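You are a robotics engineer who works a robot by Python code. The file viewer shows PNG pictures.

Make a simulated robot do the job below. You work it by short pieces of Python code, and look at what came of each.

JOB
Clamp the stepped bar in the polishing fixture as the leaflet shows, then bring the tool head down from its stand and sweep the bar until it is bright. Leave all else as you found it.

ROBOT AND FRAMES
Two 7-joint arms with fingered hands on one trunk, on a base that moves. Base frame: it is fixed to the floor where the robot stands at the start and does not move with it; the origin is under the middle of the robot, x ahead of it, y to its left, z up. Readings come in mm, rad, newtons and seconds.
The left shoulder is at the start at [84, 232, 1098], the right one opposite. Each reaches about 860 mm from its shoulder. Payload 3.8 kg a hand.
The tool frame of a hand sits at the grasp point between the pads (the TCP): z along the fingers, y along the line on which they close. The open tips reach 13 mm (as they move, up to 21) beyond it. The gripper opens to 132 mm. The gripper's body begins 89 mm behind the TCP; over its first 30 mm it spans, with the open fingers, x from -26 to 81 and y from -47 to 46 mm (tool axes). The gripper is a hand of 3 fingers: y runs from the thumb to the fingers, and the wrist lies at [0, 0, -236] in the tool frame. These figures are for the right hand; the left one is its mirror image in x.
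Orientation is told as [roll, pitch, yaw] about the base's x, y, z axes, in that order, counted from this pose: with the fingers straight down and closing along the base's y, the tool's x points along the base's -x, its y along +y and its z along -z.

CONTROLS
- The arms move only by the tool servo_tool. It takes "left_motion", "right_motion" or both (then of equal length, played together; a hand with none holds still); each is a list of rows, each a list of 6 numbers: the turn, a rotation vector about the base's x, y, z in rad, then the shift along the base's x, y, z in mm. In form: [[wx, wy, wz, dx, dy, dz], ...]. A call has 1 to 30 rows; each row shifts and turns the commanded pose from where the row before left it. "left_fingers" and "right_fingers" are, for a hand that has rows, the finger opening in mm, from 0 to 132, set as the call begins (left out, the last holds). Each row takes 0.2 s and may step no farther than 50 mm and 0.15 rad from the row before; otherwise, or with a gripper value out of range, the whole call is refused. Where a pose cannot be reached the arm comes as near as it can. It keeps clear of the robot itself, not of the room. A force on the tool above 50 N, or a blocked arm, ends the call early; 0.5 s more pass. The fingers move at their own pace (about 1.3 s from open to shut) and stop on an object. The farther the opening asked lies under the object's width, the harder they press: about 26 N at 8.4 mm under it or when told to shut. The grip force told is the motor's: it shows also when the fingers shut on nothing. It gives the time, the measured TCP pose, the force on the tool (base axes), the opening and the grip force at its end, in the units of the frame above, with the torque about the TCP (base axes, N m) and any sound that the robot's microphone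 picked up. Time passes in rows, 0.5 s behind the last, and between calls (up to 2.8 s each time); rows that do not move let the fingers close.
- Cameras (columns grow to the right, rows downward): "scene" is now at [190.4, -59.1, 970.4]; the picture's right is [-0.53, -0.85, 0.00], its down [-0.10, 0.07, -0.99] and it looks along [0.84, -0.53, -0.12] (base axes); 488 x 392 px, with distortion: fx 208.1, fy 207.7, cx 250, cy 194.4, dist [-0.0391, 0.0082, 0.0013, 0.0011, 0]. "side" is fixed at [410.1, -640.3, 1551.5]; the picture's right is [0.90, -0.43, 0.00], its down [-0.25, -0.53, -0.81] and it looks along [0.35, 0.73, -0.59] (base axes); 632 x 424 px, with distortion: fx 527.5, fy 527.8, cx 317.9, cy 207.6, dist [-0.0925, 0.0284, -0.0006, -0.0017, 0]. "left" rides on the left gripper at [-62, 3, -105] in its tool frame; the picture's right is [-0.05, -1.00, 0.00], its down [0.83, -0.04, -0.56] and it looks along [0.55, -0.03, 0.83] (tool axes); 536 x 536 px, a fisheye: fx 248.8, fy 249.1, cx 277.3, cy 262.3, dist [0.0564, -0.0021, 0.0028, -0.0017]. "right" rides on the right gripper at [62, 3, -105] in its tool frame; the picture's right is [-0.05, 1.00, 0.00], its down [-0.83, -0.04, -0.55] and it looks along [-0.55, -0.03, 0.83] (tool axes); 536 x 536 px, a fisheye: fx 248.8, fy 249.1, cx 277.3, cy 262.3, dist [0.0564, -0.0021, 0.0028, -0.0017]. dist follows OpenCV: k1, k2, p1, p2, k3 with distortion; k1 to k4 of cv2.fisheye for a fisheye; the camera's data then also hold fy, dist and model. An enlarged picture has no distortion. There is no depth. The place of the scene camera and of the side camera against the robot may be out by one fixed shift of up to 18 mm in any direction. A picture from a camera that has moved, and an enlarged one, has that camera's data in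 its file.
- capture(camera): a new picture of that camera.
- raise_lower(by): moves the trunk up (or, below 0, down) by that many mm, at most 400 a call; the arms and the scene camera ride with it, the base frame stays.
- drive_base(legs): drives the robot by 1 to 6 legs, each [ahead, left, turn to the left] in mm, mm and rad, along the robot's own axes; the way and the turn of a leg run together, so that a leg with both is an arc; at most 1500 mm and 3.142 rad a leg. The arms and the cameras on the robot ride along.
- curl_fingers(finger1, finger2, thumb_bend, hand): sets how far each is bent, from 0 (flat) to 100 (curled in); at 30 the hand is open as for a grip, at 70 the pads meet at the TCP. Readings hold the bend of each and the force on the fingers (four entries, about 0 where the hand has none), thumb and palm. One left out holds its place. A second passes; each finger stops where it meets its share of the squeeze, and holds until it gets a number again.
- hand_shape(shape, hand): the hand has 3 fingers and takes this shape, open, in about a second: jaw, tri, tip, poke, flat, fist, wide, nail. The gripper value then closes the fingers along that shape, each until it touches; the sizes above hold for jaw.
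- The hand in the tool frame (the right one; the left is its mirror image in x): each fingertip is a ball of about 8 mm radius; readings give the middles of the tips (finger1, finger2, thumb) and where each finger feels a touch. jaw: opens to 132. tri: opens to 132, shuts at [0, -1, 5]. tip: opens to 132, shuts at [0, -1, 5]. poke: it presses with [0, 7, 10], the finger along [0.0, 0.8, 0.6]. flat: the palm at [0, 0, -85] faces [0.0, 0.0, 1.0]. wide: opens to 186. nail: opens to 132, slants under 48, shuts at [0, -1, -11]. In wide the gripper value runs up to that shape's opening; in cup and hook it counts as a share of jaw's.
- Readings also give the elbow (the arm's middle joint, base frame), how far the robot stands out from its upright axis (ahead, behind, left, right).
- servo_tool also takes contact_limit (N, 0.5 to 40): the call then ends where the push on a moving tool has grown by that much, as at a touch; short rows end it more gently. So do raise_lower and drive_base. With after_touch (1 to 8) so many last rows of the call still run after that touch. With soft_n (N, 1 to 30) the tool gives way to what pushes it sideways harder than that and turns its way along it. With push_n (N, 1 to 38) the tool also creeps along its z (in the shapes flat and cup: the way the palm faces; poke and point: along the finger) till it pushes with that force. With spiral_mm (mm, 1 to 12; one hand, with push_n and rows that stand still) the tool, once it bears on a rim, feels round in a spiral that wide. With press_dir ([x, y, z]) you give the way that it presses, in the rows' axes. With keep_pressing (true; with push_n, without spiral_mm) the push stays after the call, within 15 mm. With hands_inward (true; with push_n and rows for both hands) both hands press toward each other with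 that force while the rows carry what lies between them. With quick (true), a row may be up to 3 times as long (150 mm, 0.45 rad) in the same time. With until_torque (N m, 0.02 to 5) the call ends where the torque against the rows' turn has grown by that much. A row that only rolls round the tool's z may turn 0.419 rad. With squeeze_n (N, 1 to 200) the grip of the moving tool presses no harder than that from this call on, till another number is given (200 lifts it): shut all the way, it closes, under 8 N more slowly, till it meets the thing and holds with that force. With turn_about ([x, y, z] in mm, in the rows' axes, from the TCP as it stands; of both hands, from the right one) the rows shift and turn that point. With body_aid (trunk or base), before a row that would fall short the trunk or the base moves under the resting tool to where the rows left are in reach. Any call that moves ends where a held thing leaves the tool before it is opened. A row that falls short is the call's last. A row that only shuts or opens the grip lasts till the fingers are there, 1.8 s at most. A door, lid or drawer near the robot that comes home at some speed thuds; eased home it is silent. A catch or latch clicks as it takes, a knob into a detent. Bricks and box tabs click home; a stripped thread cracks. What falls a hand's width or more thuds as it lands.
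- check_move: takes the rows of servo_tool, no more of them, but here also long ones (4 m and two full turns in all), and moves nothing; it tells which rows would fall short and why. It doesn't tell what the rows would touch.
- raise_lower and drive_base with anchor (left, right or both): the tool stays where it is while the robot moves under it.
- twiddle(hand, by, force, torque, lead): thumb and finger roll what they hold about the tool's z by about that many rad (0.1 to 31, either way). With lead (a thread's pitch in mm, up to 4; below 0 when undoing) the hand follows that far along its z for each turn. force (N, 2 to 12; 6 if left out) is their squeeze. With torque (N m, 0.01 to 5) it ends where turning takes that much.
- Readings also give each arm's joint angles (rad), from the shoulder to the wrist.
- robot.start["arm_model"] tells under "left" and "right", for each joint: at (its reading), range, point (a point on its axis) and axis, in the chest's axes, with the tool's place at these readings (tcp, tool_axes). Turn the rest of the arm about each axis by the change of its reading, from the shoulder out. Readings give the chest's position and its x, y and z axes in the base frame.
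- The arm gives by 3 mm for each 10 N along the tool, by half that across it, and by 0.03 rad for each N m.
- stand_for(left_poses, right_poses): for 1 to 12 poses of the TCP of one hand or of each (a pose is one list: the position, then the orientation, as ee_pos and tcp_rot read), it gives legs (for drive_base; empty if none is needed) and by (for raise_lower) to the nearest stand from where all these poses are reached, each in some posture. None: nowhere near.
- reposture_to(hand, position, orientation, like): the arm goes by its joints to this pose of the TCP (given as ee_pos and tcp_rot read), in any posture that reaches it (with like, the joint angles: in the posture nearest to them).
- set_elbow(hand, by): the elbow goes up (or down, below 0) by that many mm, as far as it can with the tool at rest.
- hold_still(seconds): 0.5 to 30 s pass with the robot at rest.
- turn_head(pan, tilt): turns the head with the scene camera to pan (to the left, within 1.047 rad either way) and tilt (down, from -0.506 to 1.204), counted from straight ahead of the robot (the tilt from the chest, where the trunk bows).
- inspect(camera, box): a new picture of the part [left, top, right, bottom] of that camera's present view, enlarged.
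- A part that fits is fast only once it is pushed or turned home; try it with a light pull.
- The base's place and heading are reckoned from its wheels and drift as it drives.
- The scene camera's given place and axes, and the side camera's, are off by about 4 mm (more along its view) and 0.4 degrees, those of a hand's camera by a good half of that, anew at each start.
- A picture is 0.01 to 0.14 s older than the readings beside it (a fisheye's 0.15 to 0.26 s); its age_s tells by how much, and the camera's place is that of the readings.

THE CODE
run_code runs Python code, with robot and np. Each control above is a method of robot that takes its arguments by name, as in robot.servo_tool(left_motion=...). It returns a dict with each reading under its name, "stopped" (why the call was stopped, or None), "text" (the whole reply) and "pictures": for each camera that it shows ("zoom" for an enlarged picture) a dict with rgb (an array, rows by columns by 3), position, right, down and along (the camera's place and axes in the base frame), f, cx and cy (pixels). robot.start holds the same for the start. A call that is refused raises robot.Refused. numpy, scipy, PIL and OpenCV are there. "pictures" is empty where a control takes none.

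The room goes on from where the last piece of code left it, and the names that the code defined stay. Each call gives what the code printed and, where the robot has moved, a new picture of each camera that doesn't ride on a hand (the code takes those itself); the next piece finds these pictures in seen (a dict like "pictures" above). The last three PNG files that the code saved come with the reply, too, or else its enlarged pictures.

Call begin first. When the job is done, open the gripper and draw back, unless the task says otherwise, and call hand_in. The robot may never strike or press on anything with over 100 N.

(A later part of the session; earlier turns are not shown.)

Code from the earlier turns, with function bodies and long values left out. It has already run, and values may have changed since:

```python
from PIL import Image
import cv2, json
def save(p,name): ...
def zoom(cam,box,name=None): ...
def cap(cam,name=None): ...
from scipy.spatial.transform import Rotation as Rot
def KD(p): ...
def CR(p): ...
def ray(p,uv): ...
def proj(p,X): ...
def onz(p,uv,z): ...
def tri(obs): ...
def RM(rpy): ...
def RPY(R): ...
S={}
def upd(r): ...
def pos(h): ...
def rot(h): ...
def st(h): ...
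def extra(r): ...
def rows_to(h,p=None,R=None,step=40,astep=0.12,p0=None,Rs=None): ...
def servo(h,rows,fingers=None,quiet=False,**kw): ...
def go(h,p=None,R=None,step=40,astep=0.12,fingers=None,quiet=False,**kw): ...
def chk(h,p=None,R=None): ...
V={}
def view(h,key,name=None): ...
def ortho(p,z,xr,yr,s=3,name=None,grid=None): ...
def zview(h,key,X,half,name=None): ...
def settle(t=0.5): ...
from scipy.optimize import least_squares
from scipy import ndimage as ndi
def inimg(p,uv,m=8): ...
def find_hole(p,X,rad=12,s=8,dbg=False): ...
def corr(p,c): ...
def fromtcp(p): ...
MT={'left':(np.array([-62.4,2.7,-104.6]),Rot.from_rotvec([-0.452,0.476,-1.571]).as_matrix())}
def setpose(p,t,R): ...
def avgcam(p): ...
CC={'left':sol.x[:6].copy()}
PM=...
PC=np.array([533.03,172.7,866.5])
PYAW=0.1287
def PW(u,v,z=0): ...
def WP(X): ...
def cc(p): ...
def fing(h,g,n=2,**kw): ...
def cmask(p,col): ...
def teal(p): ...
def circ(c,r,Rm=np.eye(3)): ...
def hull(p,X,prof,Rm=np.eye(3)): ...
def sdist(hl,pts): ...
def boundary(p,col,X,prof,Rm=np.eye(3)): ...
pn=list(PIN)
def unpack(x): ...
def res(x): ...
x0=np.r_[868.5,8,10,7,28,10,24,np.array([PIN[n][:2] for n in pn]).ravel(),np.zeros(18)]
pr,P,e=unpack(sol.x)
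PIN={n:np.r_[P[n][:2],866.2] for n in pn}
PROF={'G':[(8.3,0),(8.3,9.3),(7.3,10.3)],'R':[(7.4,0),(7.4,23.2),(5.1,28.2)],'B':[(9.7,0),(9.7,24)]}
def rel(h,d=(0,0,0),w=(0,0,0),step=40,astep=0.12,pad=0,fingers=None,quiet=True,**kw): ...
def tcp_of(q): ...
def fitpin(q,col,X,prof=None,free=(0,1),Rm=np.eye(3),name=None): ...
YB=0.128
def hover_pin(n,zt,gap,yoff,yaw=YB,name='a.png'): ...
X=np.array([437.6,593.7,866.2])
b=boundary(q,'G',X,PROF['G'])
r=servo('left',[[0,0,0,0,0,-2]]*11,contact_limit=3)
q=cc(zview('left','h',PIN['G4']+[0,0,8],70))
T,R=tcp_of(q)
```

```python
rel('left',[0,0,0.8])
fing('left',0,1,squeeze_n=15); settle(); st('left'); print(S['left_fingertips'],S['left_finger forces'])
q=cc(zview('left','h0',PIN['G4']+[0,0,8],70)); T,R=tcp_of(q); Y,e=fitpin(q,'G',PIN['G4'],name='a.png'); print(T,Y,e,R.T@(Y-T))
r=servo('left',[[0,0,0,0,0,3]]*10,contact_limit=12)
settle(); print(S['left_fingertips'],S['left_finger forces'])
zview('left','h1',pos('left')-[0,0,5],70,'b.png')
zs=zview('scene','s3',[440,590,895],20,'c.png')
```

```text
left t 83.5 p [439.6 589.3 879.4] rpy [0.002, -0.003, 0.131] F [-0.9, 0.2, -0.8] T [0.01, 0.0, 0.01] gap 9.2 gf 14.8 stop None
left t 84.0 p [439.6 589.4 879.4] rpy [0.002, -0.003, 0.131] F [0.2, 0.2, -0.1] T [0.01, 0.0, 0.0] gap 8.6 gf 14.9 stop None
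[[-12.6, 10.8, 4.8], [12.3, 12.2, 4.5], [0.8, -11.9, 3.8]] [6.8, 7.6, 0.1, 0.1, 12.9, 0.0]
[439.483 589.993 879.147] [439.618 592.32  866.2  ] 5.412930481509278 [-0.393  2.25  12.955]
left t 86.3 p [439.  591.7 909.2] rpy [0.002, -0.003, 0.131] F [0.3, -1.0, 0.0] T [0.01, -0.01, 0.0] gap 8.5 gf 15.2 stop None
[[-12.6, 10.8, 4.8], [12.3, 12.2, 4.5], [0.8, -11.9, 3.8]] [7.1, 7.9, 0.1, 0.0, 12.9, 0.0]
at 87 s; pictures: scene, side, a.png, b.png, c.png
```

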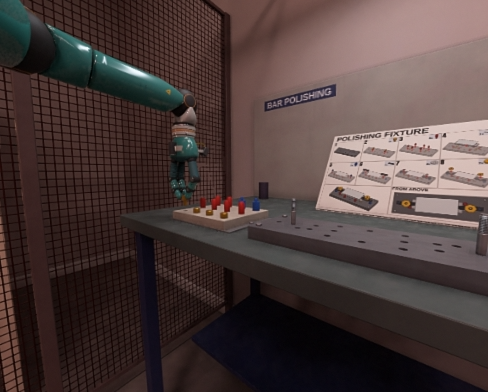

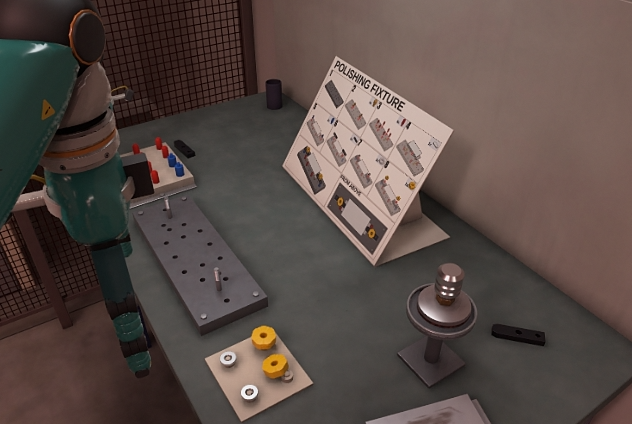

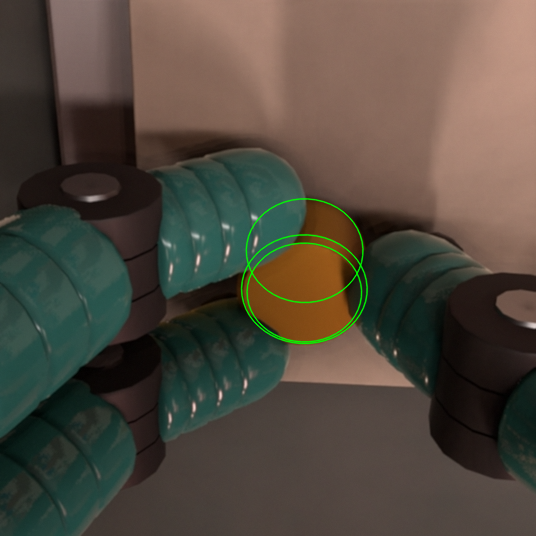

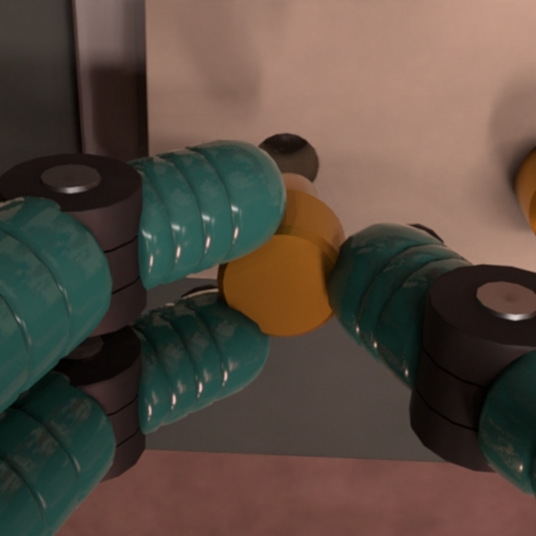

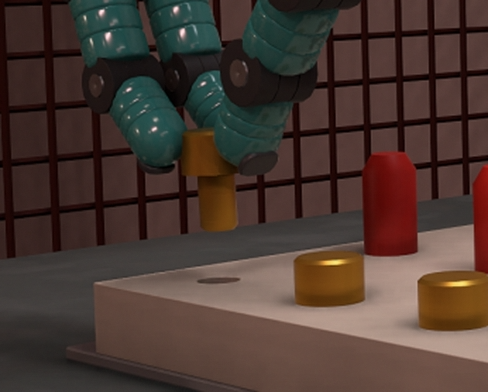

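```python
def plate_pnp(p,skip=(),q0=None,verbose=False):
    q=cc(p) if q0 is None else q0
    for it in range(2):
        ob=[]
        for n,uv in PM.items():
            if n in skip: continue
            f=find_hole(q,PW(*uv))
            if f and np.linalg.norm(f[0]-PW(*uv))<(5 if it==0 else 1.0): ob.append((n,proj(q,f[0])))
        if len(ob)<2: 
            print('pnp: few holes',len(ob)); return q
        P=np.array([PW(*PM[n]) for n,_ in ob]); U=np.array([u for _,u in ob]); base=cc(p) if q0 is None else q0
        f=lambda x: np.r_[(proj(corr(base,x),P)-U).ravel()/0.3,x[:3]/1.0,x[3:]/0.002]
        s=least_squares(f,np.zeros(6),x_scale=[1,1,1,.005,.005,.005],loss='soft_l1',f_scale=2); q=corr(base,s.x)
    if verbose: print('pnp',[n for n,_ in ob],'shift',q['position']-base['position'],'rot',s.x[3:]*1000,'rms',s.fun[:-6].std()*0.3)
    return q
for k,uv in (('c7',(113,383)),('c8',(441,321))):
    q=plate_pnp(V[k],verbose=True); o=WP(q['position']); d=WP(q['position']+ray(q,uv))-o; print(o-d*o[1]/d[1])
def chain(gap):
    a=gap/2-8
    F=[(16+a,5,8.5),(39+0.85*a,-12,10),(47+0.6*a,-46,11),(31,-100,12)]
    Tm=[(-17-a,4,8.5),(-26-0.85*a,-19,11),(-52-0.5*a,-54,14),(-25,-100,14)]
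    pts=[]
    for x,ch in((12,F),(-12,F),(0,Tm)):
        for p0,p1 in zip(ch,ch[1:]):
            for t in np.linspace(0,1,8):
                y,z,r=np.array(p0)*(1-t)+np.array(p1)*t; pts.append((x,y,z,r))
    return np.array(pts)
def clear(uv,ztcp,phi,gap,obst,yoff=3):
    ty=np.array([np.cos(phi),-np.sin(phi)]); tx=np.array([np.sin(phi),np.cos(phi)])
    c=chain(gap); xy=np.array(uv)+c[:,:1]*tx+(c[:,1:2]-yoff)*ty; z=ztcp-c[:,2]
    m=99
    for (u,v,r,h) in obst:
        dr=np.maximum(np.hypot(xy[:,0]-u,xy[:,1]-v)-r,0); dz=np.maximum(z-h,0)
        m=min(m,(np.hypot(dr,dz)-c[:,3]).min())
    return m
obst=[(128,0,5,62),(-128,0,5,62)]
for n in ['g1','g2','g3','g4','r1','r6','r2','r3','r4','r5','b1','b2']:
    zt,gp,r,h={'g':(13.5,20,8.5,12),'r':(23,16,7.5,28),'b':(22,24,10,34)}[n[0]]
    print(n,' '.join('%d:%.0f'%(a,clear(PM[n],zt,np.radians(a),gp,obst)) for a in range(-135,136,15)))
    obst.append((*PM[n],r,h))
    if n=='r5': obst+= [(u,v,8,40) for u in np.linspace(-70,70,15) for v in(-28,0,28)]+[(u,v,8,24) for u in(-92,92) for v in(-20,0,20)]
```

```text
pnp ['g1', 'g2', 'r1', 'r2', 'r3', 'r4', 'r5', 'b1', 'd1', 'd2', 'd3', 'd4'] shift [ 0.311 -0.005  0.549] rot [-0.624 -0.372 -0.049] rms 0.10130368081063564
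[127.837   0.     51.164]
pnp ['g3', 'g4', 'r2', 'r3', 'r4', 'r5', 'r6', 'b2', 'd1', 'd2', 'd3', 'd4'] shift [-0.136  0.006  1.029] rot [-0.512  0.396 -1.023] rms 0.04768203118504145
[-127.845    0.      51.12 ]
g1 -135:-0 -120:10 -105:19 -90:27 -75:23 -60:18 -45:14 -30:8 -15:-1 0:-11 15:-9 30:-10 45:-10 60:-0 75:8 90:14 105:19 120:24 135:26
g2 -135:-6 -120:-8 -105:-7 -90:-2 -75:-7 -60:-8 -45:-10 -30:-10 -15:-9 0:-11 15:-1 30:8 45:5 60:-1 75:-6 90:-8 105:-6 120:-1 135:-0
g3 -135:14 -120:18 -105:23 -90:27 -75:19 -60:10 -45:-0 -30:-11 -15:-12 0:-1 15:9 30:18 45:26 60:24 75:19 90:14 105:8 120:-0 135:-10
g4 -135:-10 -120:-8 -105:-7 -90:-2 -75:-7 -60:-8 -45:-6 -30:-1 -15:3 0:-1 15:-12 30:-11 45:-0 60:-1 75:-6 90:-8 105:-6 120:-1 135:5
r1 -135:-2 -120:-2 -105:-2 -90:-7 -75:-10 -60:-9 -45:-4 -30:-10 -15:-9 0:-4 15:-2 30:-2 45:-1 60:2 75:6 90:5 105:-2 120:-10 135:-11
r6 -135:-1 -120:2 -105:6 -90:5 -75:-2 -60:-10 -45:-11 -30:-7 -15:-2 0:-2 15:0 30:-2 45:-2 60:-2 75:-2 90:-7 105:-10 120:-9 135:-4
r2 -135:9 -120:12 -105:17 -90:22 -75:21 -60:17 -45:13 -30:10 -15:8 0:7 15:8 30:10 45:7 60:7 75:8 90:11 105:14 120:18 135:22
r3 -135:22 -120:18 -105:14 -90:11 -75:8 -60:7 -45:7 -30:7 -15:8 0:7 15:8 30:10 45:13 60:17 75:21 90:22 105:17 120:12 135:9
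r4 -135:13 -120:17 -105:21 -90:22 -75:17 -60:12 -45:9 -30:8 -15:9 0:12 15:16 30:21 45:22 60:18 75:14 90:11 105:8 120:7 135:7
r5 -135:7 -120:7 -105:8 -90:11 -75:14 -60:18 -45:22 -30:21 -15:16 0:12 15:9 30:8 45:9 60:12 75:17 90:22 105:21 120:17 135:13
b1 -135:-3 -120:2 -105:7 -90:13 -75:18 -60:15 -45:9 -30:1 -15:-8 0:-11 15:-8 30:1 45:9 60:15 75:18 90:13 105:7 120:2 135:-3
b2 -135:9 -120:15 -105:18 -90:13 -75:7 -60:2 -45:-3 -30:-9 -15:-10 0:-3 15:-10 30:-9 45:-3 60:2 75:7 90:13 105:18 120:15 135:9
at 87 s; pictures: none, as the robot has not moved
```

```python
rel('left',[0,0,50])
def tcp_for(uv,z,phi,off=(0,3.0)):
    R=RM([0,0,PYAW+np.radians(phi)]); return PW(*uv,z)-R@np.array([off[0],off[1],0]),R
p_,R_=tcp_for(PM['g1'],95,-75)
go('left',p_,R_)
upd(robot.turn_head(pan=0.55,tilt=0.25))
zs=zview('scene','sc',PW(20,0),95); zd=zview('side','sd',PW(0,0),85)
a=ortho(zs,PC[2],[440,640],[-20,360],2.5,None,20); b=ortho(zd,PC[2],[440,640],[-20,360],2.5,None,20)
for im in (a,b):
    for n,uv in PM.items():
        X=PW(*uv); cv2.circle(im,(int((360-X[1])*2.5),int((640-X[0])*2.5)),3,(0,255,0),1)
Image.fromarray(np.vstack([a,b])).save('a.png'); save(zs,'b.png')
```

```text
left t 90.5 p [535.1 261.8 960.8] rpy [0.002, 0.0, -1.184] F [0.4, -0.1, -0.1] T [0.01, 0.02, -0.01] gap 8.6 gf 14.7 stop None
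at 92 s; pictures: scene, side, a.png, b.png
```

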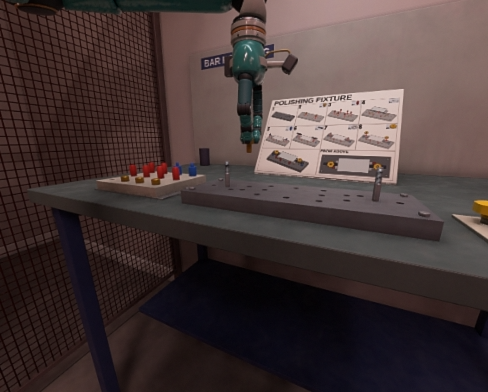

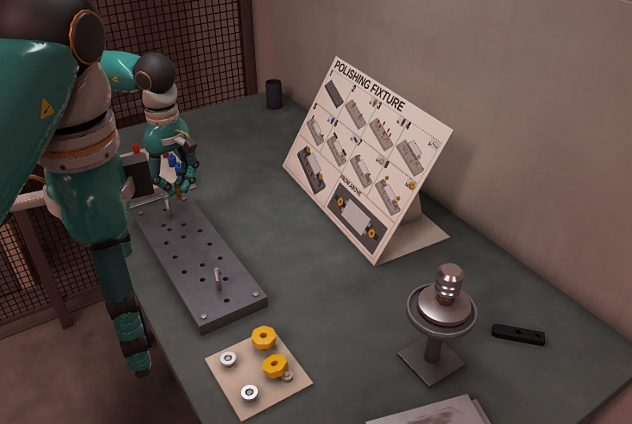

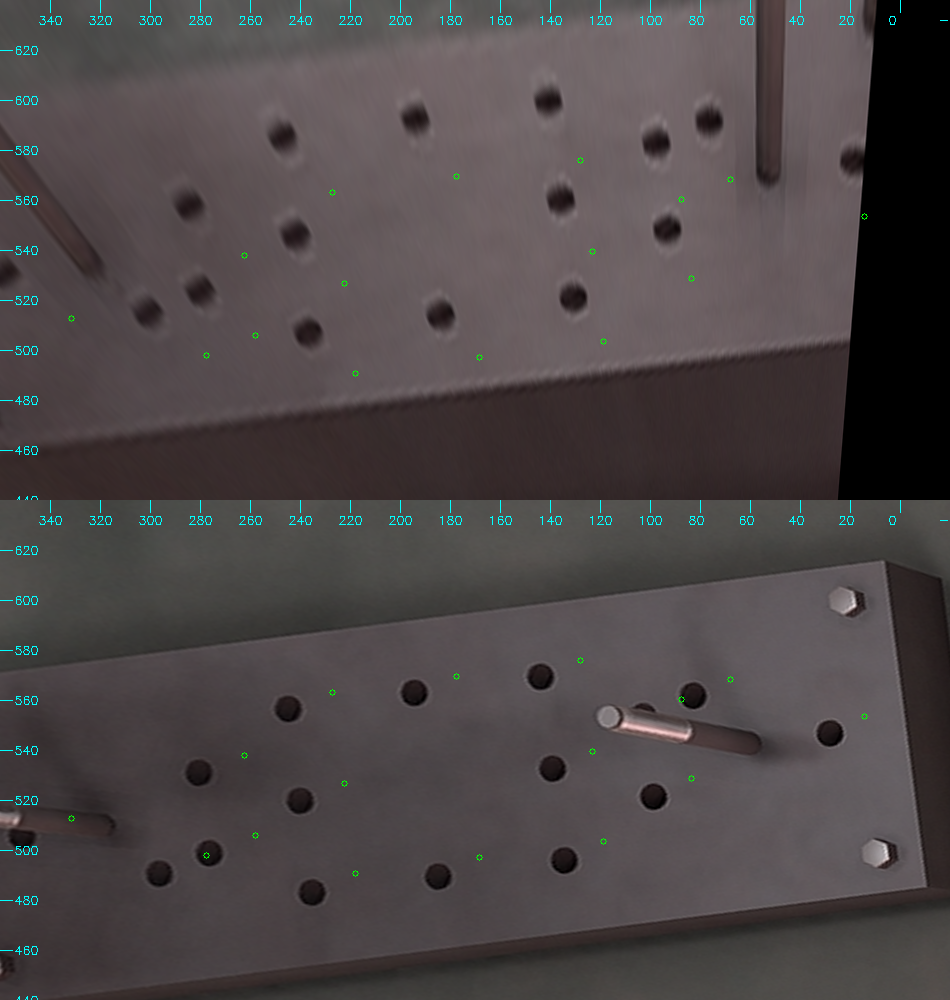

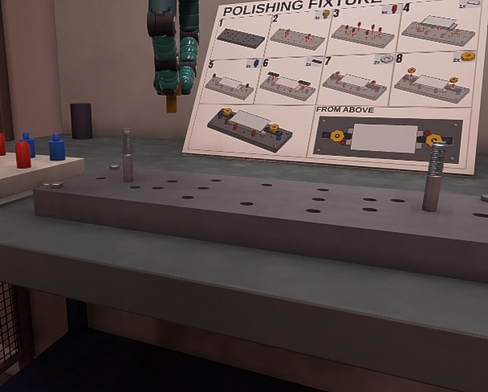

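```python
def o2w(px,py): return np.array([640-py/2.5,360-px/2.5,PC[2]])
mS={'g1':(189,205),'g2':(200,291),'r1':(148,313),'r2':(282,136),'r3':(309,332),'d3':(295,235),'d1':(415,118),'d2':(440,315),'r4':(548,100),'d4':(561,200),'r5':(573,298),'g3':(656,142),'g4':(667,229),'r6':(709,120)}
mD={'g1':(198.5,272),'g2':(209,353),'r1':(159,373.5),'r2':(288,209),'r3':(312,392),'d3':(300,300),'d1':(414,192.5),'d2':(438,376),'r4':(540.5,176.5),'d4':(552,268),'r5':(564,360),'g4':(653.5,296.5),'r6':(693,195),'b2':(830,233)}
for cam,p,m in(('scene',zs,mS),('side',zd,mD)):
    P=np.array([PW(*PM[n]) for n in m]); U=proj(p,[o2w(*v) for v in m.values()])
    f=lambda x: np.r_[(proj(corr(p,x),P)-U).ravel()/0.3,x[:3]/12,x[3:]/0.007]
    s=least_squares(f,np.zeros(6),x_scale=[1,1,1,.005,.005,.005]); CC[cam]=s.x.copy(); print(cam,s.x,CR(p)@s.x[:3],s.fun[:-6].std()*.3)
    if cam=='scene': SCW=CR(p)@s.x[:3]
def fc(p,cam):
    if cam=='side': return corr(p,CC['side'])
    q=corr(p,np.r_[0,0,0,CC['scene'][3:]]); q['position']=q['position']+SCW; return q
p_,R_=tcp_for(PM['g1'],13+14+5,-75)
go('left',p_,R_,step=15); settle()
h=zview('left','h',pos('left')-[0,0,15],100); qh=plate_pnp(h,verbose=True); T,R=tcp_of(qh); print(WP(T),RPY(R))
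zs=fc(zview('scene','sc',PW(88,10,15),30),'scene'); zd=fc(zview('side','sd',PW(88,10,10),36),'side')
def draw(q,items,name=None):
    im=np.asarray(q['rgb']).astype(np.uint8).copy()
    for pts,col in items: cv2.polylines(im,[(proj(q,pts)*16).astype(np.int32)],len(pts)>2,col,1,cv2.LINE_AA,4)
    if name: Image.fromarray(im).save(name)
    return im
it=[(circ(PW(*uv),5),(0,255,0)) for uv in PM.values()]+[(np.array([PW(*PM['g1']),PW(*PM['g1'],35)]),(0,255,255))]
draw(qh,it,'a.png');draw(zs,it,'b.png');draw(zd,it,'c.png');
```

```text
scene [ 9.557  5.036  0.991 -0.003 -0.003  0.002] [ 4.739 -8.304 -5.124] 0.1204061424493039
side [ 9.567  4.645  4.804 -0.003  0.    -0.002] [ 9.142 -3.05  -6.581] 0.09402921537417526
left t 93.1 p [536.1 260.7 899.8] rpy [0.004, 0.0, -1.183] F [-0.1, -0.9, -0.3] T [0.0, -0.01, 0.02] gap 8.6 gf 15.1 stop None
pnp ['r2', 'b1', 'd3'] shift [-0.131  0.379 -0.021] rot [ 0.746  0.707 -0.456] rms 0.11879330460545849
[86.952 14.537 33.084] [ 0.003 -0.001 -1.181]
at 94 s; pictures: scene, side, a.png, b.png, c.png
```

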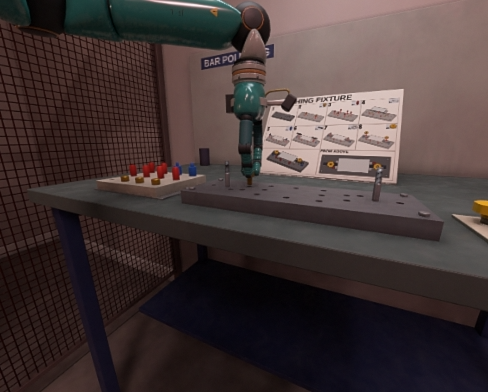

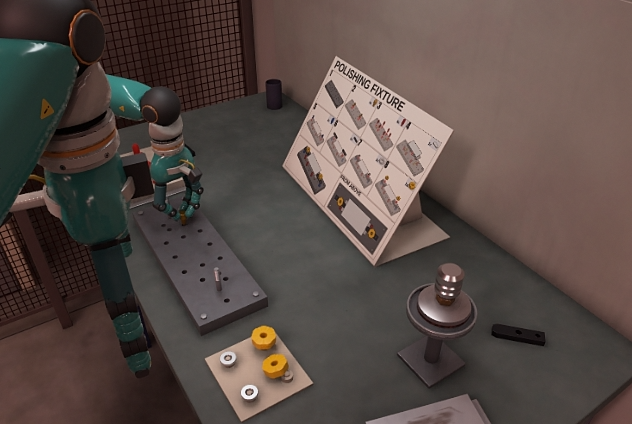

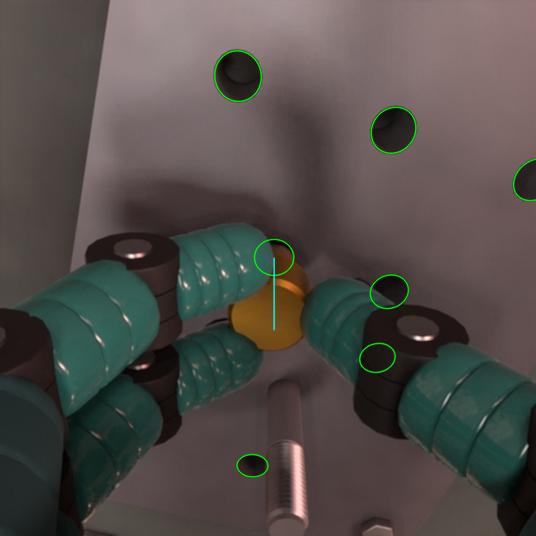

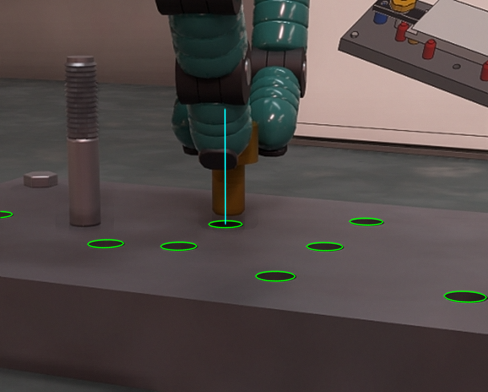

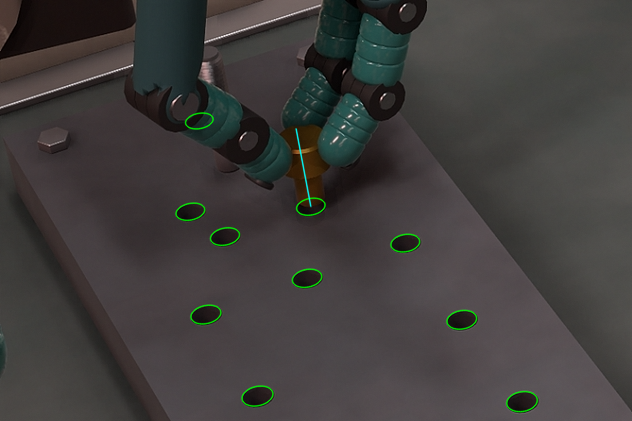

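```python
PEG=[(4.6,0),(4.6,-13.2),(3.8,-14)]
PARTS={'G':[[(8.55,0),(8.55,11.2),(7.8,12)],PEG],'R':[[(7.5,0),(7.5,23),(5.1,28)],PEG],'B':[[(10,0),(10,24)],[(3.7,24),(3.7,32),(2.8,34)],PEG]}
def tiltR(a,b): return Rot.from_rotvec([a,b,0]).as_matrix()
def usd(q,X,Rm,parts,pts): return np.min([sdist(hull(q,X,pr,Rm),pts) for pr in parts],0)
def bpoints(q,col,X,Rm,parts,margin=3.5):
    m=cmask(q,col); scale=q['f']/((X-q['position'])@CR(q)[:,2])
    m=ndi.binary_opening(m,iterations=1); m=ndi.binary_fill_holes(m)
    big=cv2.resize(cv2.GaussianBlur(m.astype(np.float32),(0,0),0.8),None,fx=4,fy=4,interpolation=cv2.INTER_LINEAR)>0.5
    cs=[c[::5,0] for c in cv2.findContours(big.astype(np.uint8),cv2.RETR_EXTERNAL,cv2.CHAIN_APPROX_NONE)[0] if len(c)>60]
    if not cs: return np.zeros((0,2)),scale
    c=(np.vstack(cs)+0.5)/4-0.5
    c=c[np.abs(usd(q,X,Rm,parts,c))<margin*scale]
    t=ndi.binary_dilation(ndi.binary_opening(teal(q),iterations=1),iterations=max(3,int(1.3*scale)))
    ok=np.array([inimg(q,z,3) and not t[int(round(z[1])),int(round(z[0]))] for z in c],bool)
    return c[ok],scale
def fit_held(qs,col,X,Rm=np.eye(3),name=None,extra_items=()):
    parts=PARTS[col]; X=np.array(X,float); x=np.zeros(5)
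    for mg,fs in((3.5,0.6),(1.5,0.25)):
        bs=[bpoints(q,col,X+x[:3],tiltR(*x[3:])@Rm,parts,mg) for q in qs]
        def f(x):
            return np.concatenate([usd(q,X+x[:3],tiltR(*x[3:])@Rm,parts,b)/s for q,(b,s) in zip(qs,bs) if len(b)]+[x[:3]*0.1,x[3:]*1.0])
        so=least_squares(f,x,loss='cauchy',f_scale=fs,x_scale=[1,1,1,.05,.05],max_nfev=25); x=so.x
    X=X+x[:3]; Rm=tiltR(*x[3:])@Rm
    if name:
        ims=[]
        for q,(b,s) in zip(qs,bs):
            k=3; im=cv2.resize(np.asarray(q['rgb']).astype(np.uint8),None,fx=k,fy=k,interpolation=cv2.INTER_CUBIC)
            im=(255*(im/255.)**0.7).astype(np.uint8)
            for pr in parts:
                hl=hull(q,X,pr,Rm); cv2.polylines(im,[((hl.points[hl.vertices]*k+1)*16).astype(np.int32)],True,(0,255,0),1,cv2.LINE_AA,4)
            for pts,cl in extra_items: cv2.polylines(im,[((proj(q,pts)*k+1)*16).astype(np.int32)],len(pts)>2,cl,1,cv2.LINE_AA,4)
            c=proj(q,X)*k; hw=int(34*s*k); M=np.float32([[200/hw,0,200-c[0]*200/hw],[0,200/hw,200-c[1]*200/hw]])
            ims.append(cv2.warpAffine(im,M,(400,400),flags=cv2.INTER_AREA))
        Image.fromarray(np.hstack(ims)).save(name)
    return X,Rm,np.median(np.abs(so.fun)),[len(b) for b,s in bs]
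X,Rm,e,nb=fit_held([qh,zs,zd],'G',T+R@[0,3,13],name='a.png',extra_items=[(circ(PW(*PM['g1']),5),(0,255,255))])
print(WP(X),Rm[:,2],e,nb,'tip',WP(X-14*Rm[:,2]),'tool',R.T@(X-T),R.T@Rm[:,2])
```

```text
[88.328 16.706 17.315] [-0.003  0.136  0.991] 0.2803573587010773 [91, 138, 78] tip [86.44  16.509  3.444] tool [ 0.792  2.409 15.774] [ 0.125  0.051 -0.991]
at 94 s; pictures: a.png
```

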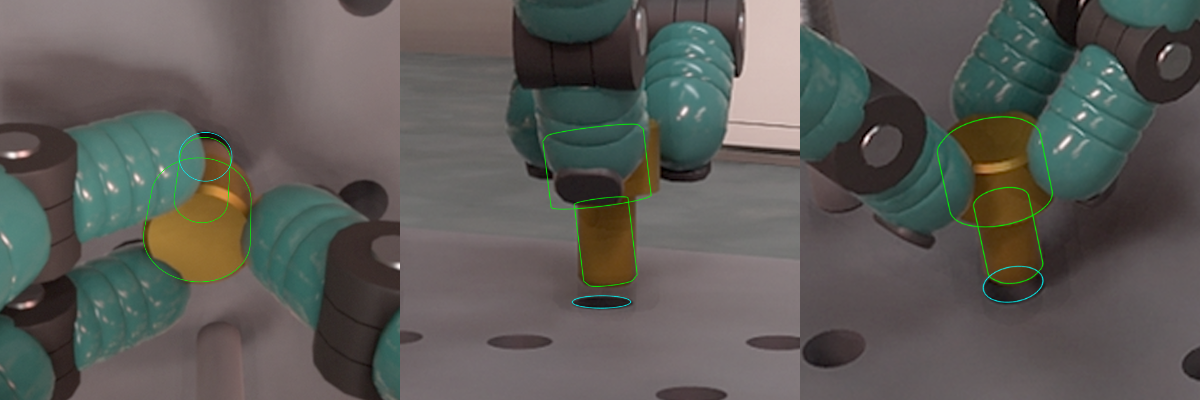

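```python
q=fc(V['s2'],'scene'); print(q['f'],q['position'])
for n,w,hh in(('G1',71,None),('R1',57,None),('B1',66,None)):
    c=(PIN[n]-q['position'])@CR(q); print(n,proj(q,PIN[n]),c,w*c[2]/q['f']*np.cos(np.arctan2(c[0],c[2])))
for n in('G1','R1','B1'):
    b=boundary(q,n[0],PIN[n],PROF[n[0]])
    Xc=PIN[n]; dv=(Xc-q['position']); dv[2]=0; dv/=np.linalg.norm(dv); lat=np.cross([0,0,1],dv)
    if n[0]=='G': mk=lambda x:[[(x[2],0),(x[2],x[3]-x[4]),(x[2]-x[5],x[3])]]; x0=[0,0,8.5,12,.8,.8]
    if n[0]=='R': mk=lambda x:[[(x[2],0),(x[2],x[3]-x[4]),(x[2]-x[5],x[3])]]; x0=[0,0,7.5,28,5,2.3]
    if n[0]=='B': mk=lambda x:[[(x[2],0),(x[2],x[3])],[(x[4],x[3]),(x[4],x[3]+x[5]-2),(x[4]-1,x[3]+x[5])]]; x0=[0,0,10,24,3.7,10]
    s=least_squares(lambda x: usd(q,Xc+lat*x[0]+[0,0,x[1]],np.eye(3),mk(x),b),x0,loss='soft_l1'); print(n,s.x,np.abs(s.fun).mean())
```

```text
1847.5 [178.839  71.996 957.676]
G1 [ 84.618 264.238] [-58.806  -3.891 470.97 ] 17.960080941626156
R1 [239.97  231.304] [-21.073 -13.483 516.835] 15.93241656744122
B1 [369.408 203.575] [ 16.489 -23.137 563.002] 20.104030056963968
G1 [ 1.026 -0.712  8.526 11.668  0.866  0.65 ] 0.2970213882799792
R1 [ 1.378 -0.758  7.745 29.64   4.746  2.805] 0.2560673725402544
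B1 [ 1.384 -0.926 10.075 24.342  4.299  9.941] 0.31296454150120656
at 94 s; pictures: none, as the robot has not moved
```

```python
PEG=[(4.8,0),(4.8,-13.2),(4.0,-14)]
PARTS={'G':[[(9,0),(9,11.2),(8.2,12)],PEG],'R':[[(8,0),(8,25),(5.2,30)],PEG],'B':[[(10,0),(10,24.3)],[(4.1,24),(4.1,32.3),(3.1,34.3)],PEG]}
PROF={'G':[(8.75,0),(8.75,11.3),(8,12.1)],'R':PARTS['R'][0],'B':PARTS['B'][0]}
def fit_held(qs,col,X,Rm=np.eye(3),name=None,extra_items=(),tp=3.0):
    parts=PARTS[col]; X=np.array(X,float); x=np.zeros(5+len(qs))
    for mg,fs in((3.5,0.6),(1.5,0.25)):
        bs=[bpoints(q,col,X+x[:3],tiltR(*x[3:5])@Rm,parts,mg) for q in qs]
        def f(x):
            return np.concatenate([usd(q,X+x[:3],tiltR(*x[3:5])@Rm,parts,b)/s-x[5+i] for i,(q,(b,s)) in enumerate(zip(qs,bs)) if len(b)])
        def g(x):
            r=f(x); return np.r_[np.sign(r)*fs*np.sqrt(np.log1p((r/fs)**2)),x[:3]*0.15,x[3:5]*tp,x[5:]*3]
        so=least_squares(g,x,x_scale=[1,1,1,.05,.05]+[1]*len(qs),max_nfev=25); x=so.x
    err=np.median(np.abs(f(x))); X=X+x[:3]; Rm=tiltR(*x[3:5])@Rm
    if name:
        ims=[]
        for q,(b,s) in zip(qs,bs):
            k=3; im=cv2.resize(np.asarray(q['rgb']).astype(np.uint8),None,fx=k,fy=k,interpolation=cv2.INTER_CUBIC)
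            im=(255*(im/255.)**0.7).astype(np.uint8)
            for pr in parts:
                hl=hull(q,X,pr,Rm); cv2.polylines(im,[((hl.points[hl.vertices]*k+1)*16).astype(np.int32)],True,(0,255,0),1,cv2.LINE_AA,4)
            for pts,cl in extra_items: cv2.polylines(im,[((proj(q,pts)*k+1)*16).astype(np.int32)],len(pts)>2,cl,1,cv2.LINE_AA,4)
            for z in b: cv2.circle(im,tuple((z*k+1).astype(int)),1,(255,0,255),-1)
            c=proj(q,X+[0,0,4])*k; hw=int(34*s*k); M=np.float32([[200/hw,0,200-c[0]*200/hw],[0,200/hw,200-c[1]*200/hw]])
            ims.append(cv2.warpAffine(im,M,(400,400),flags=cv2.INTER_AREA))
        Image.fromarray(np.hstack(ims)).save(name)
    return X,Rm,err,[len(b) for b,s in bs]
X,Rm,e,nb=fit_held([qh,zs,zd],'G',T+R@[0,3,13],name='a.png',extra_items=[(circ(PW(*PM['g1']),5),(0,255,255))])
print(WP(X),Rm[:,2],e,nb,'tip',WP(X-14*Rm[:,2]),'tool',R.T@(X-T),R.T@Rm[:,2])
```

```text
[88.223 16.655 17.159] [-0.008  0.125  0.992] 0.24935982053428304 [84, 138, 77] tip [86.475 16.537  3.269] tool [ 0.705  2.332 15.93 ] [ 0.117  0.043 -0.992]
at 94 s; pictures: a.png
```

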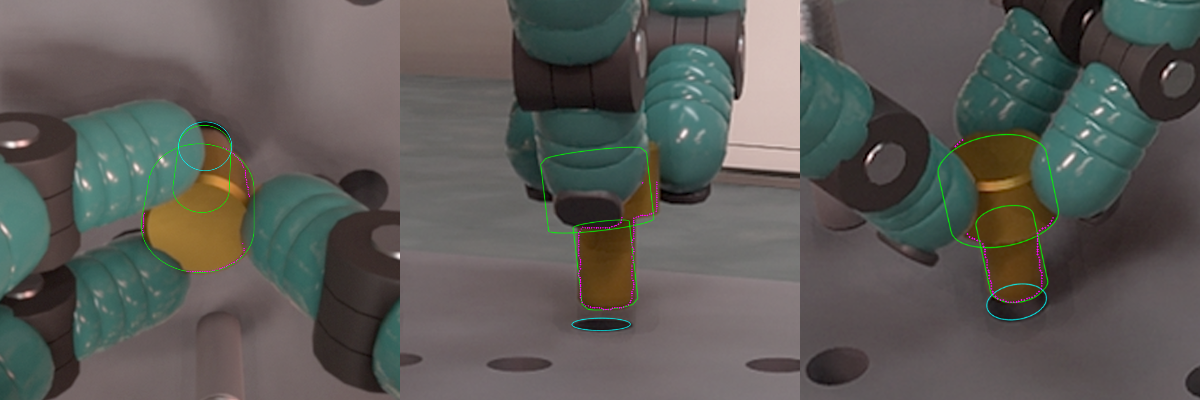

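```python
def fit_held(qs,col,X,Rm=np.eye(3),name=None,extra_items=(),tp=5.0):
    parts=PARTS[col]; X=np.array(X,float); x=np.zeros(5+len(qs))
    for mg,fs in((3.5,0.3),(2.0,0.15)):
        bs=[bpoints(q,col,X+x[:3],tiltR(*x[3:5])@Rm,parts,mg) for q in qs]
        def f(x):
            return np.concatenate([usd(q,X+x[:3],tiltR(*x[3:5])@Rm,parts,b)/s-x[5+i]+0.15 for i,(q,(b,s)) in enumerate(zip(qs,bs)) if len(b)])
        def g(x):
            r=f(x); k=np.where(r>0,1.0,fs); return np.r_[np.sign(r)*k*np.sqrt(np.log1p((r/k)**2)),x[:3]*0.15,x[3:5]*tp,x[5:]*5]
        so=least_squares(g,x,x_scale=[1,1,1,.05,.05]+[1]*len(qs),max_nfev=25); x=so.x
    err=np.median(np.abs(f(x))); X=X+x[:3]; Rm=tiltR(*x[3:5])@Rm
    if name:
        ims=[]
        for q,(b,s) in zip(qs,bs):
            k=3; im=cv2.resize(np.asarray(q['rgb']).astype(np.uint8),None,fx=k,fy=k,interpolation=cv2.INTER_CUBIC)
            im=(255*(im/255.)**0.7).astype(np.uint8)
            for pr in parts:
                hl=hull(q,X,pr,Rm); cv2.polylines(im,[((hl.points[hl.vertices]*k+1)*16).astype(np.int32)],True,(0,255,0),1,cv2.LINE_AA,4)
            for pts,cl in extra_items: cv2.polylines(im,[((proj(q,pts)*k+1)*16).astype(np.int32)],len(pts)>2,cl,1,cv2.LINE_AA,4)
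            c=proj(q,X+[0,0,4])*k; hw=int(34*s*k); M=np.float32([[200/hw,0,200-c[0]*200/hw],[0,200/hw,200-c[1]*200/hw]])
            ims.append(cv2.warpAffine(im,M,(400,400),flags=cv2.INTER_AREA))
        Image.fromarray(np.hstack(ims)).save(name)
    return X,Rm,err,[len(b) for b,s in bs]
X,Rm,e,nb=fit_held([qh,zs,zd],'G',T+R@[0,3,13],name='a.png',extra_items=[(circ(PW(*PM['g1']),5),(0,255,255))])
print(WP(X),Rm[:,2],e,nb,'tip',WP(X-14*Rm[:,2]),'tool',R.T@(X-T),R.T@Rm[:,2])
```

```text
[87.673 16.478 17.63 ] [0.009 0.097 0.995] 0.3620138704175139 [87, 139, 78] tip [86.336 16.175  3.697] tool [ 0.218  2.02  15.459] [ 0.085  0.048 -0.995]
at 94 s; pictures: a.png
```

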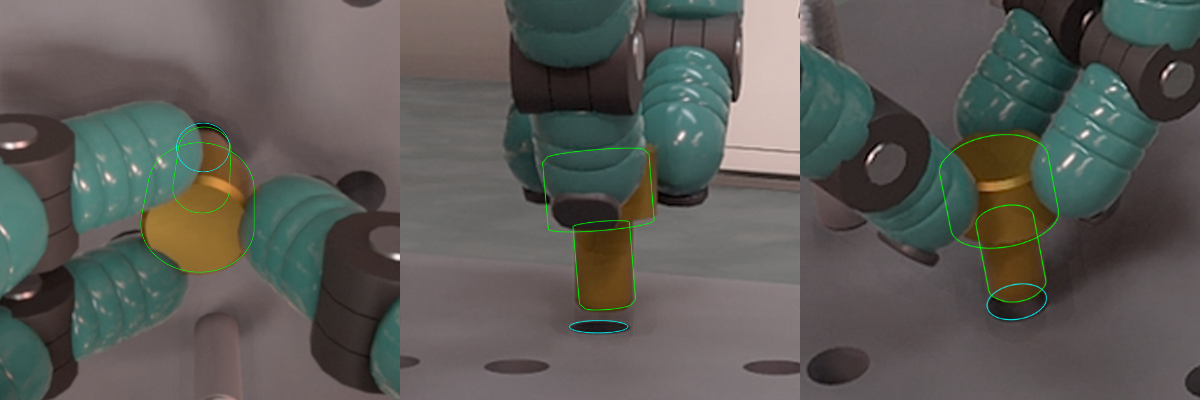

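```python
for L in (15,17,16):
    PEG[:]=[(4.8,0),(4.8,-L+1),(3.9,-L)]
    X,Rm,e,nb=fit_held([qh,zs,zd],'G',T+R@[0,3,13],name='a.png',extra_items=[(circ(PW(*PM['g1']),5),(0,255,255))])
    print(L,WP(X),Rm[:,2],e,nb,'tip',WP(X-L*Rm[:,2]),'tool',R.T@(X-T),R.T@Rm[:,2])
```

```text
15 [87.607 16.68  18.375] [0.018 0.074 0.997] 0.20490954817918933 [89, 128, 79] tip [86.548 16.268  3.418] tool [ 0.101  2.2   14.714] [ 0.06   0.047 -0.997]
17 [87.39  17.043 19.59 ] [ 0.007 -0.007  1.   ] 0.1511831575202194 [90, 126, 79] tip [87.523 16.948  2.591] tool [-0.204  2.498 13.501] [-0.01   0.006 -1.   ]
16 [87.511 16.905 19.092] [0.016 0.033 0.999] 0.12369502981149574 [88, 126, 79] tip [87.025 16.59   3.102] tool [-0.05   2.395 13.998] [ 0.023  0.03  -0.999]
at 94 s; pictures: a.png
```

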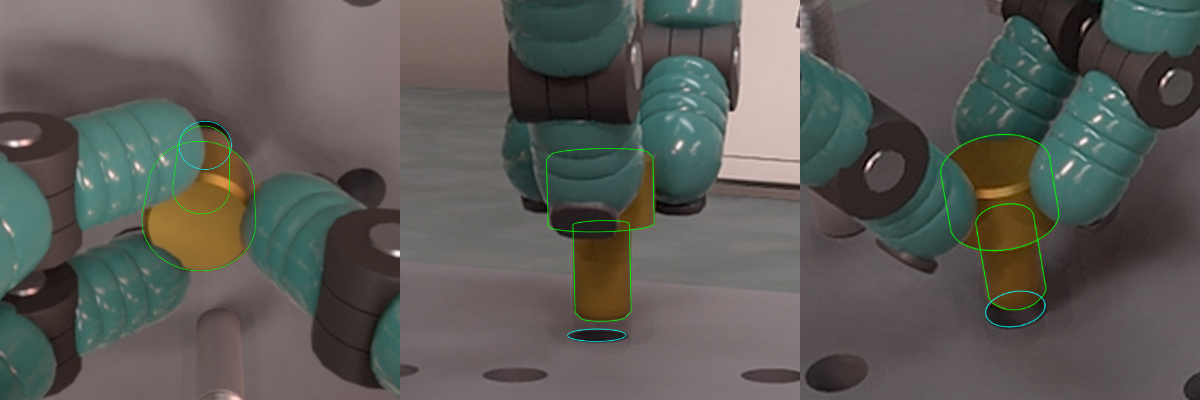

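```python
PL=16
def PV(du,dv,dz=0): return PW(du,dv,dz)-PC
def look_held(col,hole,off,name='a.png',h='left'):
    settle()
    hv=zview(h,'h',pos(h)-[0,0,15],105); qh=plate_pnp(hv); T,R=tcp_of(qh)
    X0=T+R@np.array(off)
    zs=fc(zview('scene','sc',X0,30),'scene'); zd=fc(zview('side','sd',X0,36),'side')
    zs=local_fix(zs); zd=local_fix(zd)
    X,Rm,e,nb=fit_held([qh,zs,zd],col,X0,name=name,extra_items=[(circ(PW(*PM[hole]),5),(0,255,255))])
    tip=WP(X-PL*Rm[:,2]); print(hole,'base',WP(X),'axis',Rm[:,2],'e %.2f'%e,nb,'tip err',tip-[*PM[hole],0],'in tool',R.T@(X-T))
    return X,Rm,T,R
def local_fix(q):
    ob=[]
    for n,uv in PM.items():
        f=find_hole(q,PW(*uv))
        if f and np.linalg.norm(f[0]-PW(*uv))<4: ob.append(proj(q,f[0])-proj(q,PW(*uv)))
    if len(ob)>=2:
        d=np.median(ob,0); q=dict(q); q['cx']=q['cx']+d[0]; q['cy']=q['cy']+d[1]
    return q
rel('left',PV(1.0,-0.6))
X,Rm,T,R=look_held('G','g1',[0,2.4,14])
```

```text
g1 base [88.41  16.296 19.214] axis [0.024 0.019 1.   ] e 0.12 [80, 126, 79] tip err [ 0.163 -0.127  3.222] in tool [ 0.037  2.31  13.808]
at 95 s; pictures: scene, side, a.png
```

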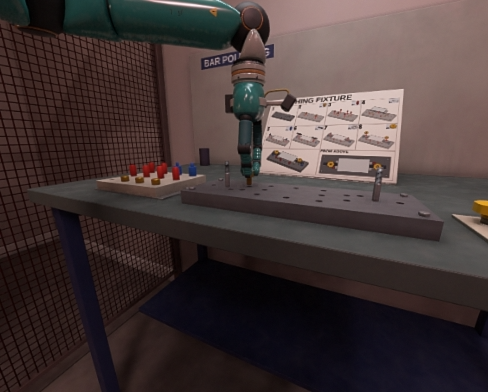

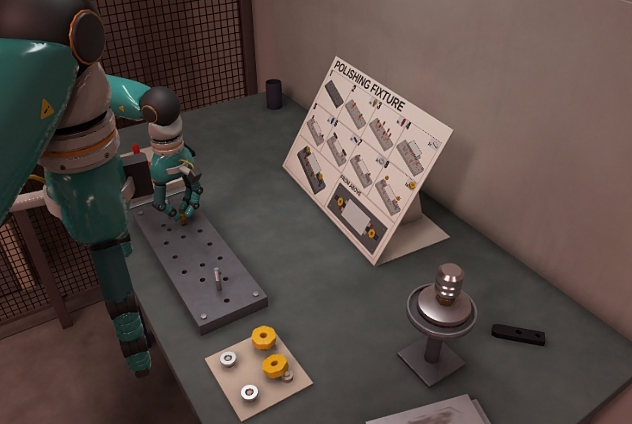

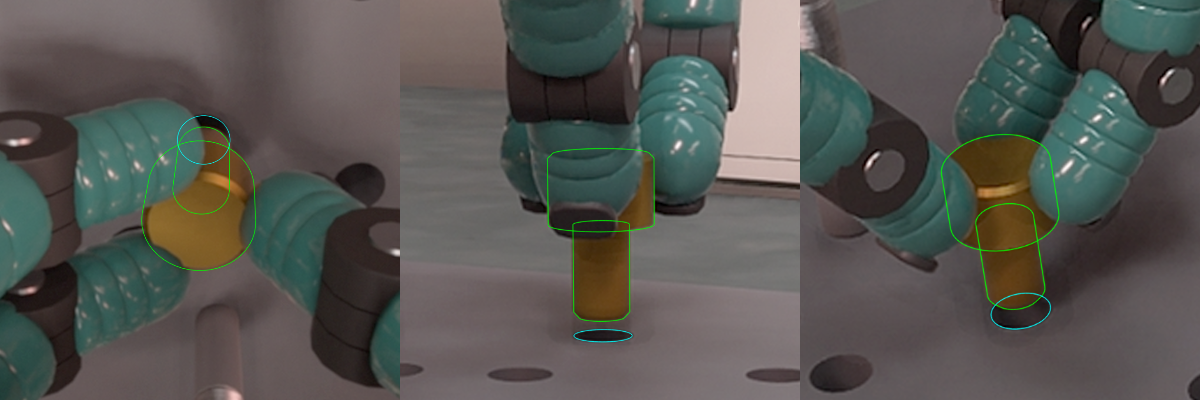

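```python
r=servo('left',[[0,0,0,0,0,-1.5]]*15,contact_limit=6)
X,Rm,T,R=look_held('G','g1',[0,2.4,14]); print(WP(T))
```

```text
left t 98.4 p [535.7 260.1 879.8] rpy [0.004, 0.0, -1.183] F [0.0, -0.6, 1.0] T [0.02, -0.06, -0.02] gap 8.6 gf 14.9 stop stopped in row 15 (left hand): the force on the tool changed by as much as was asked; the commanded pose now lies on the row's line, as far along as the tool got
g1 base [88.148 15.861  0.732] axis [ 0.067 -0.099  0.993] e 0.13 [78, 32, 13] tip err [  1.863  -0.993 -15.153] in tool [ 0.244  2.336 12.836]
[87.324 13.62  13.561]
at 99 s; pictures: scene, side, a.png
```

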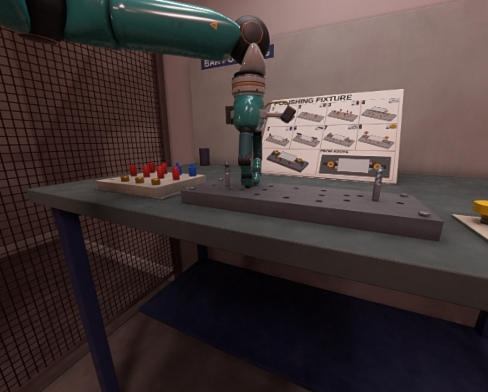

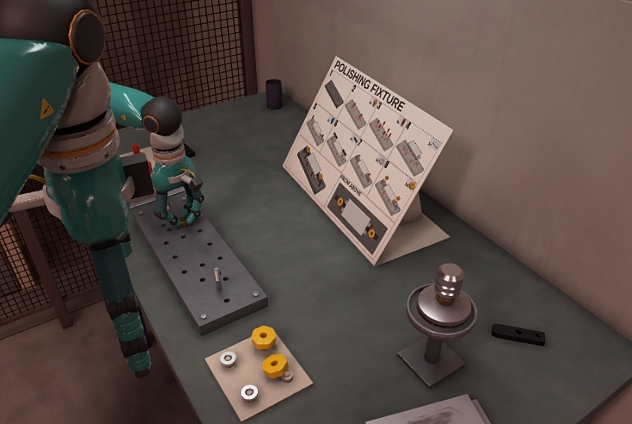

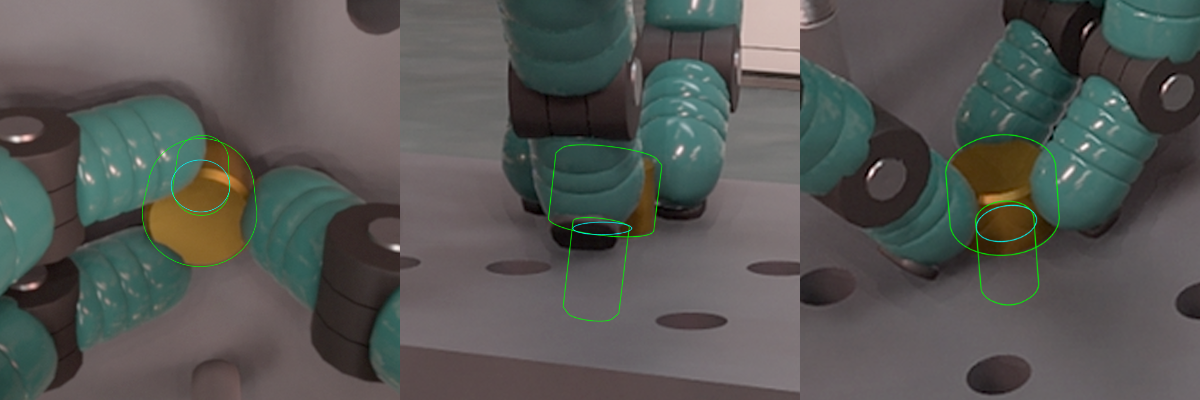

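```python
def release(h,gap,up=70):
    rel(h,[0,0,0.5]); fing(h,gap,3,quiet=True); 
    r=servo(h,[[0,0,0,0,0,4]]*4,quiet=True,contact_limit=8)
    if r['stopped']: st(h); return r
    return rel(h,[0,0,up-16],step=25)
def pick_pin(n,zg,gap,yoff,sq=15):
    col=n[0]; top={'G':12,'R':30,'B':34}[col]; ty=np.array([-np.sin(YB),np.cos(YB),0])
    tgt=PIN[n]-ty*yoff
    go('left',[tgt[0],tgt[1],960],[0,0,YB],fingers=gap,quiet=True)
    go('left',[tgt[0],tgt[1],866.2+13+top+2],[0,0,YB],step=15,quiet=True)
    settle(); q=cc(zview('left','h',PIN[n]+[0,0,8],70)); T,R=tcp_of(q)
    Y,e=fitpin(q,col,PIN[n]); d=Y-ty*yoff-T; d[2]=0
    print(n,'tcp',T,'pin',Y,'fit',round(e,2),'corr',d[:2]); assert np.linalg.norm(Y-PIN[n])<3.5
    rel('left',d)
    dz=866.2+zg-T[2]
    if col=='G':
        r=servo('left',[[0,0,0,0,0,-2]]*10,contact_limit=3,quiet=True); assert r['stopped'] and pos('left')[2]<882, pos('left')
        rel('left',[0,0,0.8])
    else:
        r=rel('left',[0,0,dz],step=3,contact_limit=4); assert not r['stopped']
    settle(); q=cc(zview('left','h',PIN[n]+[0,0,8],70)); T,R=tcp_of(q)
    Y,e=fitpin(q,col,PIN[n]); d=Y-ty*yoff-T; d[2]=0; print('  low: tcp',T,'corr',d[:2],'fit',round(e,2))
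    if 0.7<np.linalg.norm(d)<3: rel('left',d)
    fing('left',0,1,squeeze_n=sq,quiet=True); settle(); print('  grip',S['left_finger_gap'],S['left_finger forces'],S['left_ft_force'])
    r=servo('left',[[0,0,0,0,0,3]]*7,contact_limit=12,quiet=True); assert not r['stopped'],r['stopped']
    rel('left',[0,0,965-pos('left')[2]],step=25); print('  lifted',S['left_finger_gap'],S['left_finger forces'])
def hover_hole(col,hole,phi,off):
    p_,R_=tcp_for(PM[hole],100,phi,off[:2]); go('left',p_,R_,quiet=True)
    p_,R_=tcp_for(PM[hole],off[2]+PL+14,phi,off[:2]); go('left',p_,R_,step=20,quiet=True)
    settle(); hv=zview('left','h',pos('left')-[0,0,15],105); T,R=tcp_of(plate_pnp(hv))
    p_,R_=tcp_for(PM[hole],off[2]+PL+4,phi,off[:2]); r=rel('left',p_-T,step=4,contact_limit=4); assert not r['stopped']
    for it in range(4):
        X,Rm,T,R=look_held(col,hole,off); d=PW(*PM[hole])-(X-(PL-3)*Rm[:,2]); d[2]=0; off=R.T@(X-T)
        if np.linalg.norm(d)<0.45 or it==3: break
        assert np.linalg.norm(d)<5
        rel('left',d)
    return off
release('left',20)
pick_pin('G3',13.5,28,2.3)
off=hover_hole('G','g2',35,[0,2.3,13.8])
```

```text
G3 tcp [445.31  541.553 893.992] pin [445.264 543.819 866.2  ] fit 0.41 corr [ 0.248 -0.015]
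  low: tcp [445.864 541.903 879.549] corr [-0.36   0.089] fit 0.74
  grip 7.9 [4.4, 7.3, 0.1, 0.0, 10.8, 0.0] [1.2, 0.0, 0.3]
  lifted 7.7 [6.0, 8.9, 0.0, 0.0, 13.2, 0.0]
pnp: few holes 0
g2 base [ 87.536 -17.454  20.357] axis [-0.055  0.029  0.998] e 0.28 [94, 150, 88] tip err [-1.043 -0.635  4.388] in tool [ 0.581  2.053 13.362]
pnp: few holes 0
g2 base [ 87.945 -16.381  20.236] axis [-0.041  0.032  0.999] e 0.24 [94, 139, 90] tip err [-0.642  0.21   4.258] in tool [ 1.277  1.969 14.372]
pnp: few holes 0
g2 base [ 87.946 -16.888  20.351] axis [-0.031  0.023  0.999] e 0.29 [80, 210, 88] tip err [-0.482 -0.444  4.363] in tool [ 1.774  1.731 14.055]
pnp: few holes 0
g2 base [ 88.473 -15.728  19.933] axis [-0.025  0.023  0.999] e 0.26 [88, 192, 91] tip err [0.057 0.615 3.942] in tool [ 1.103  1.821 14.059]
at 124 s; pictures: scene, side, a.png
```

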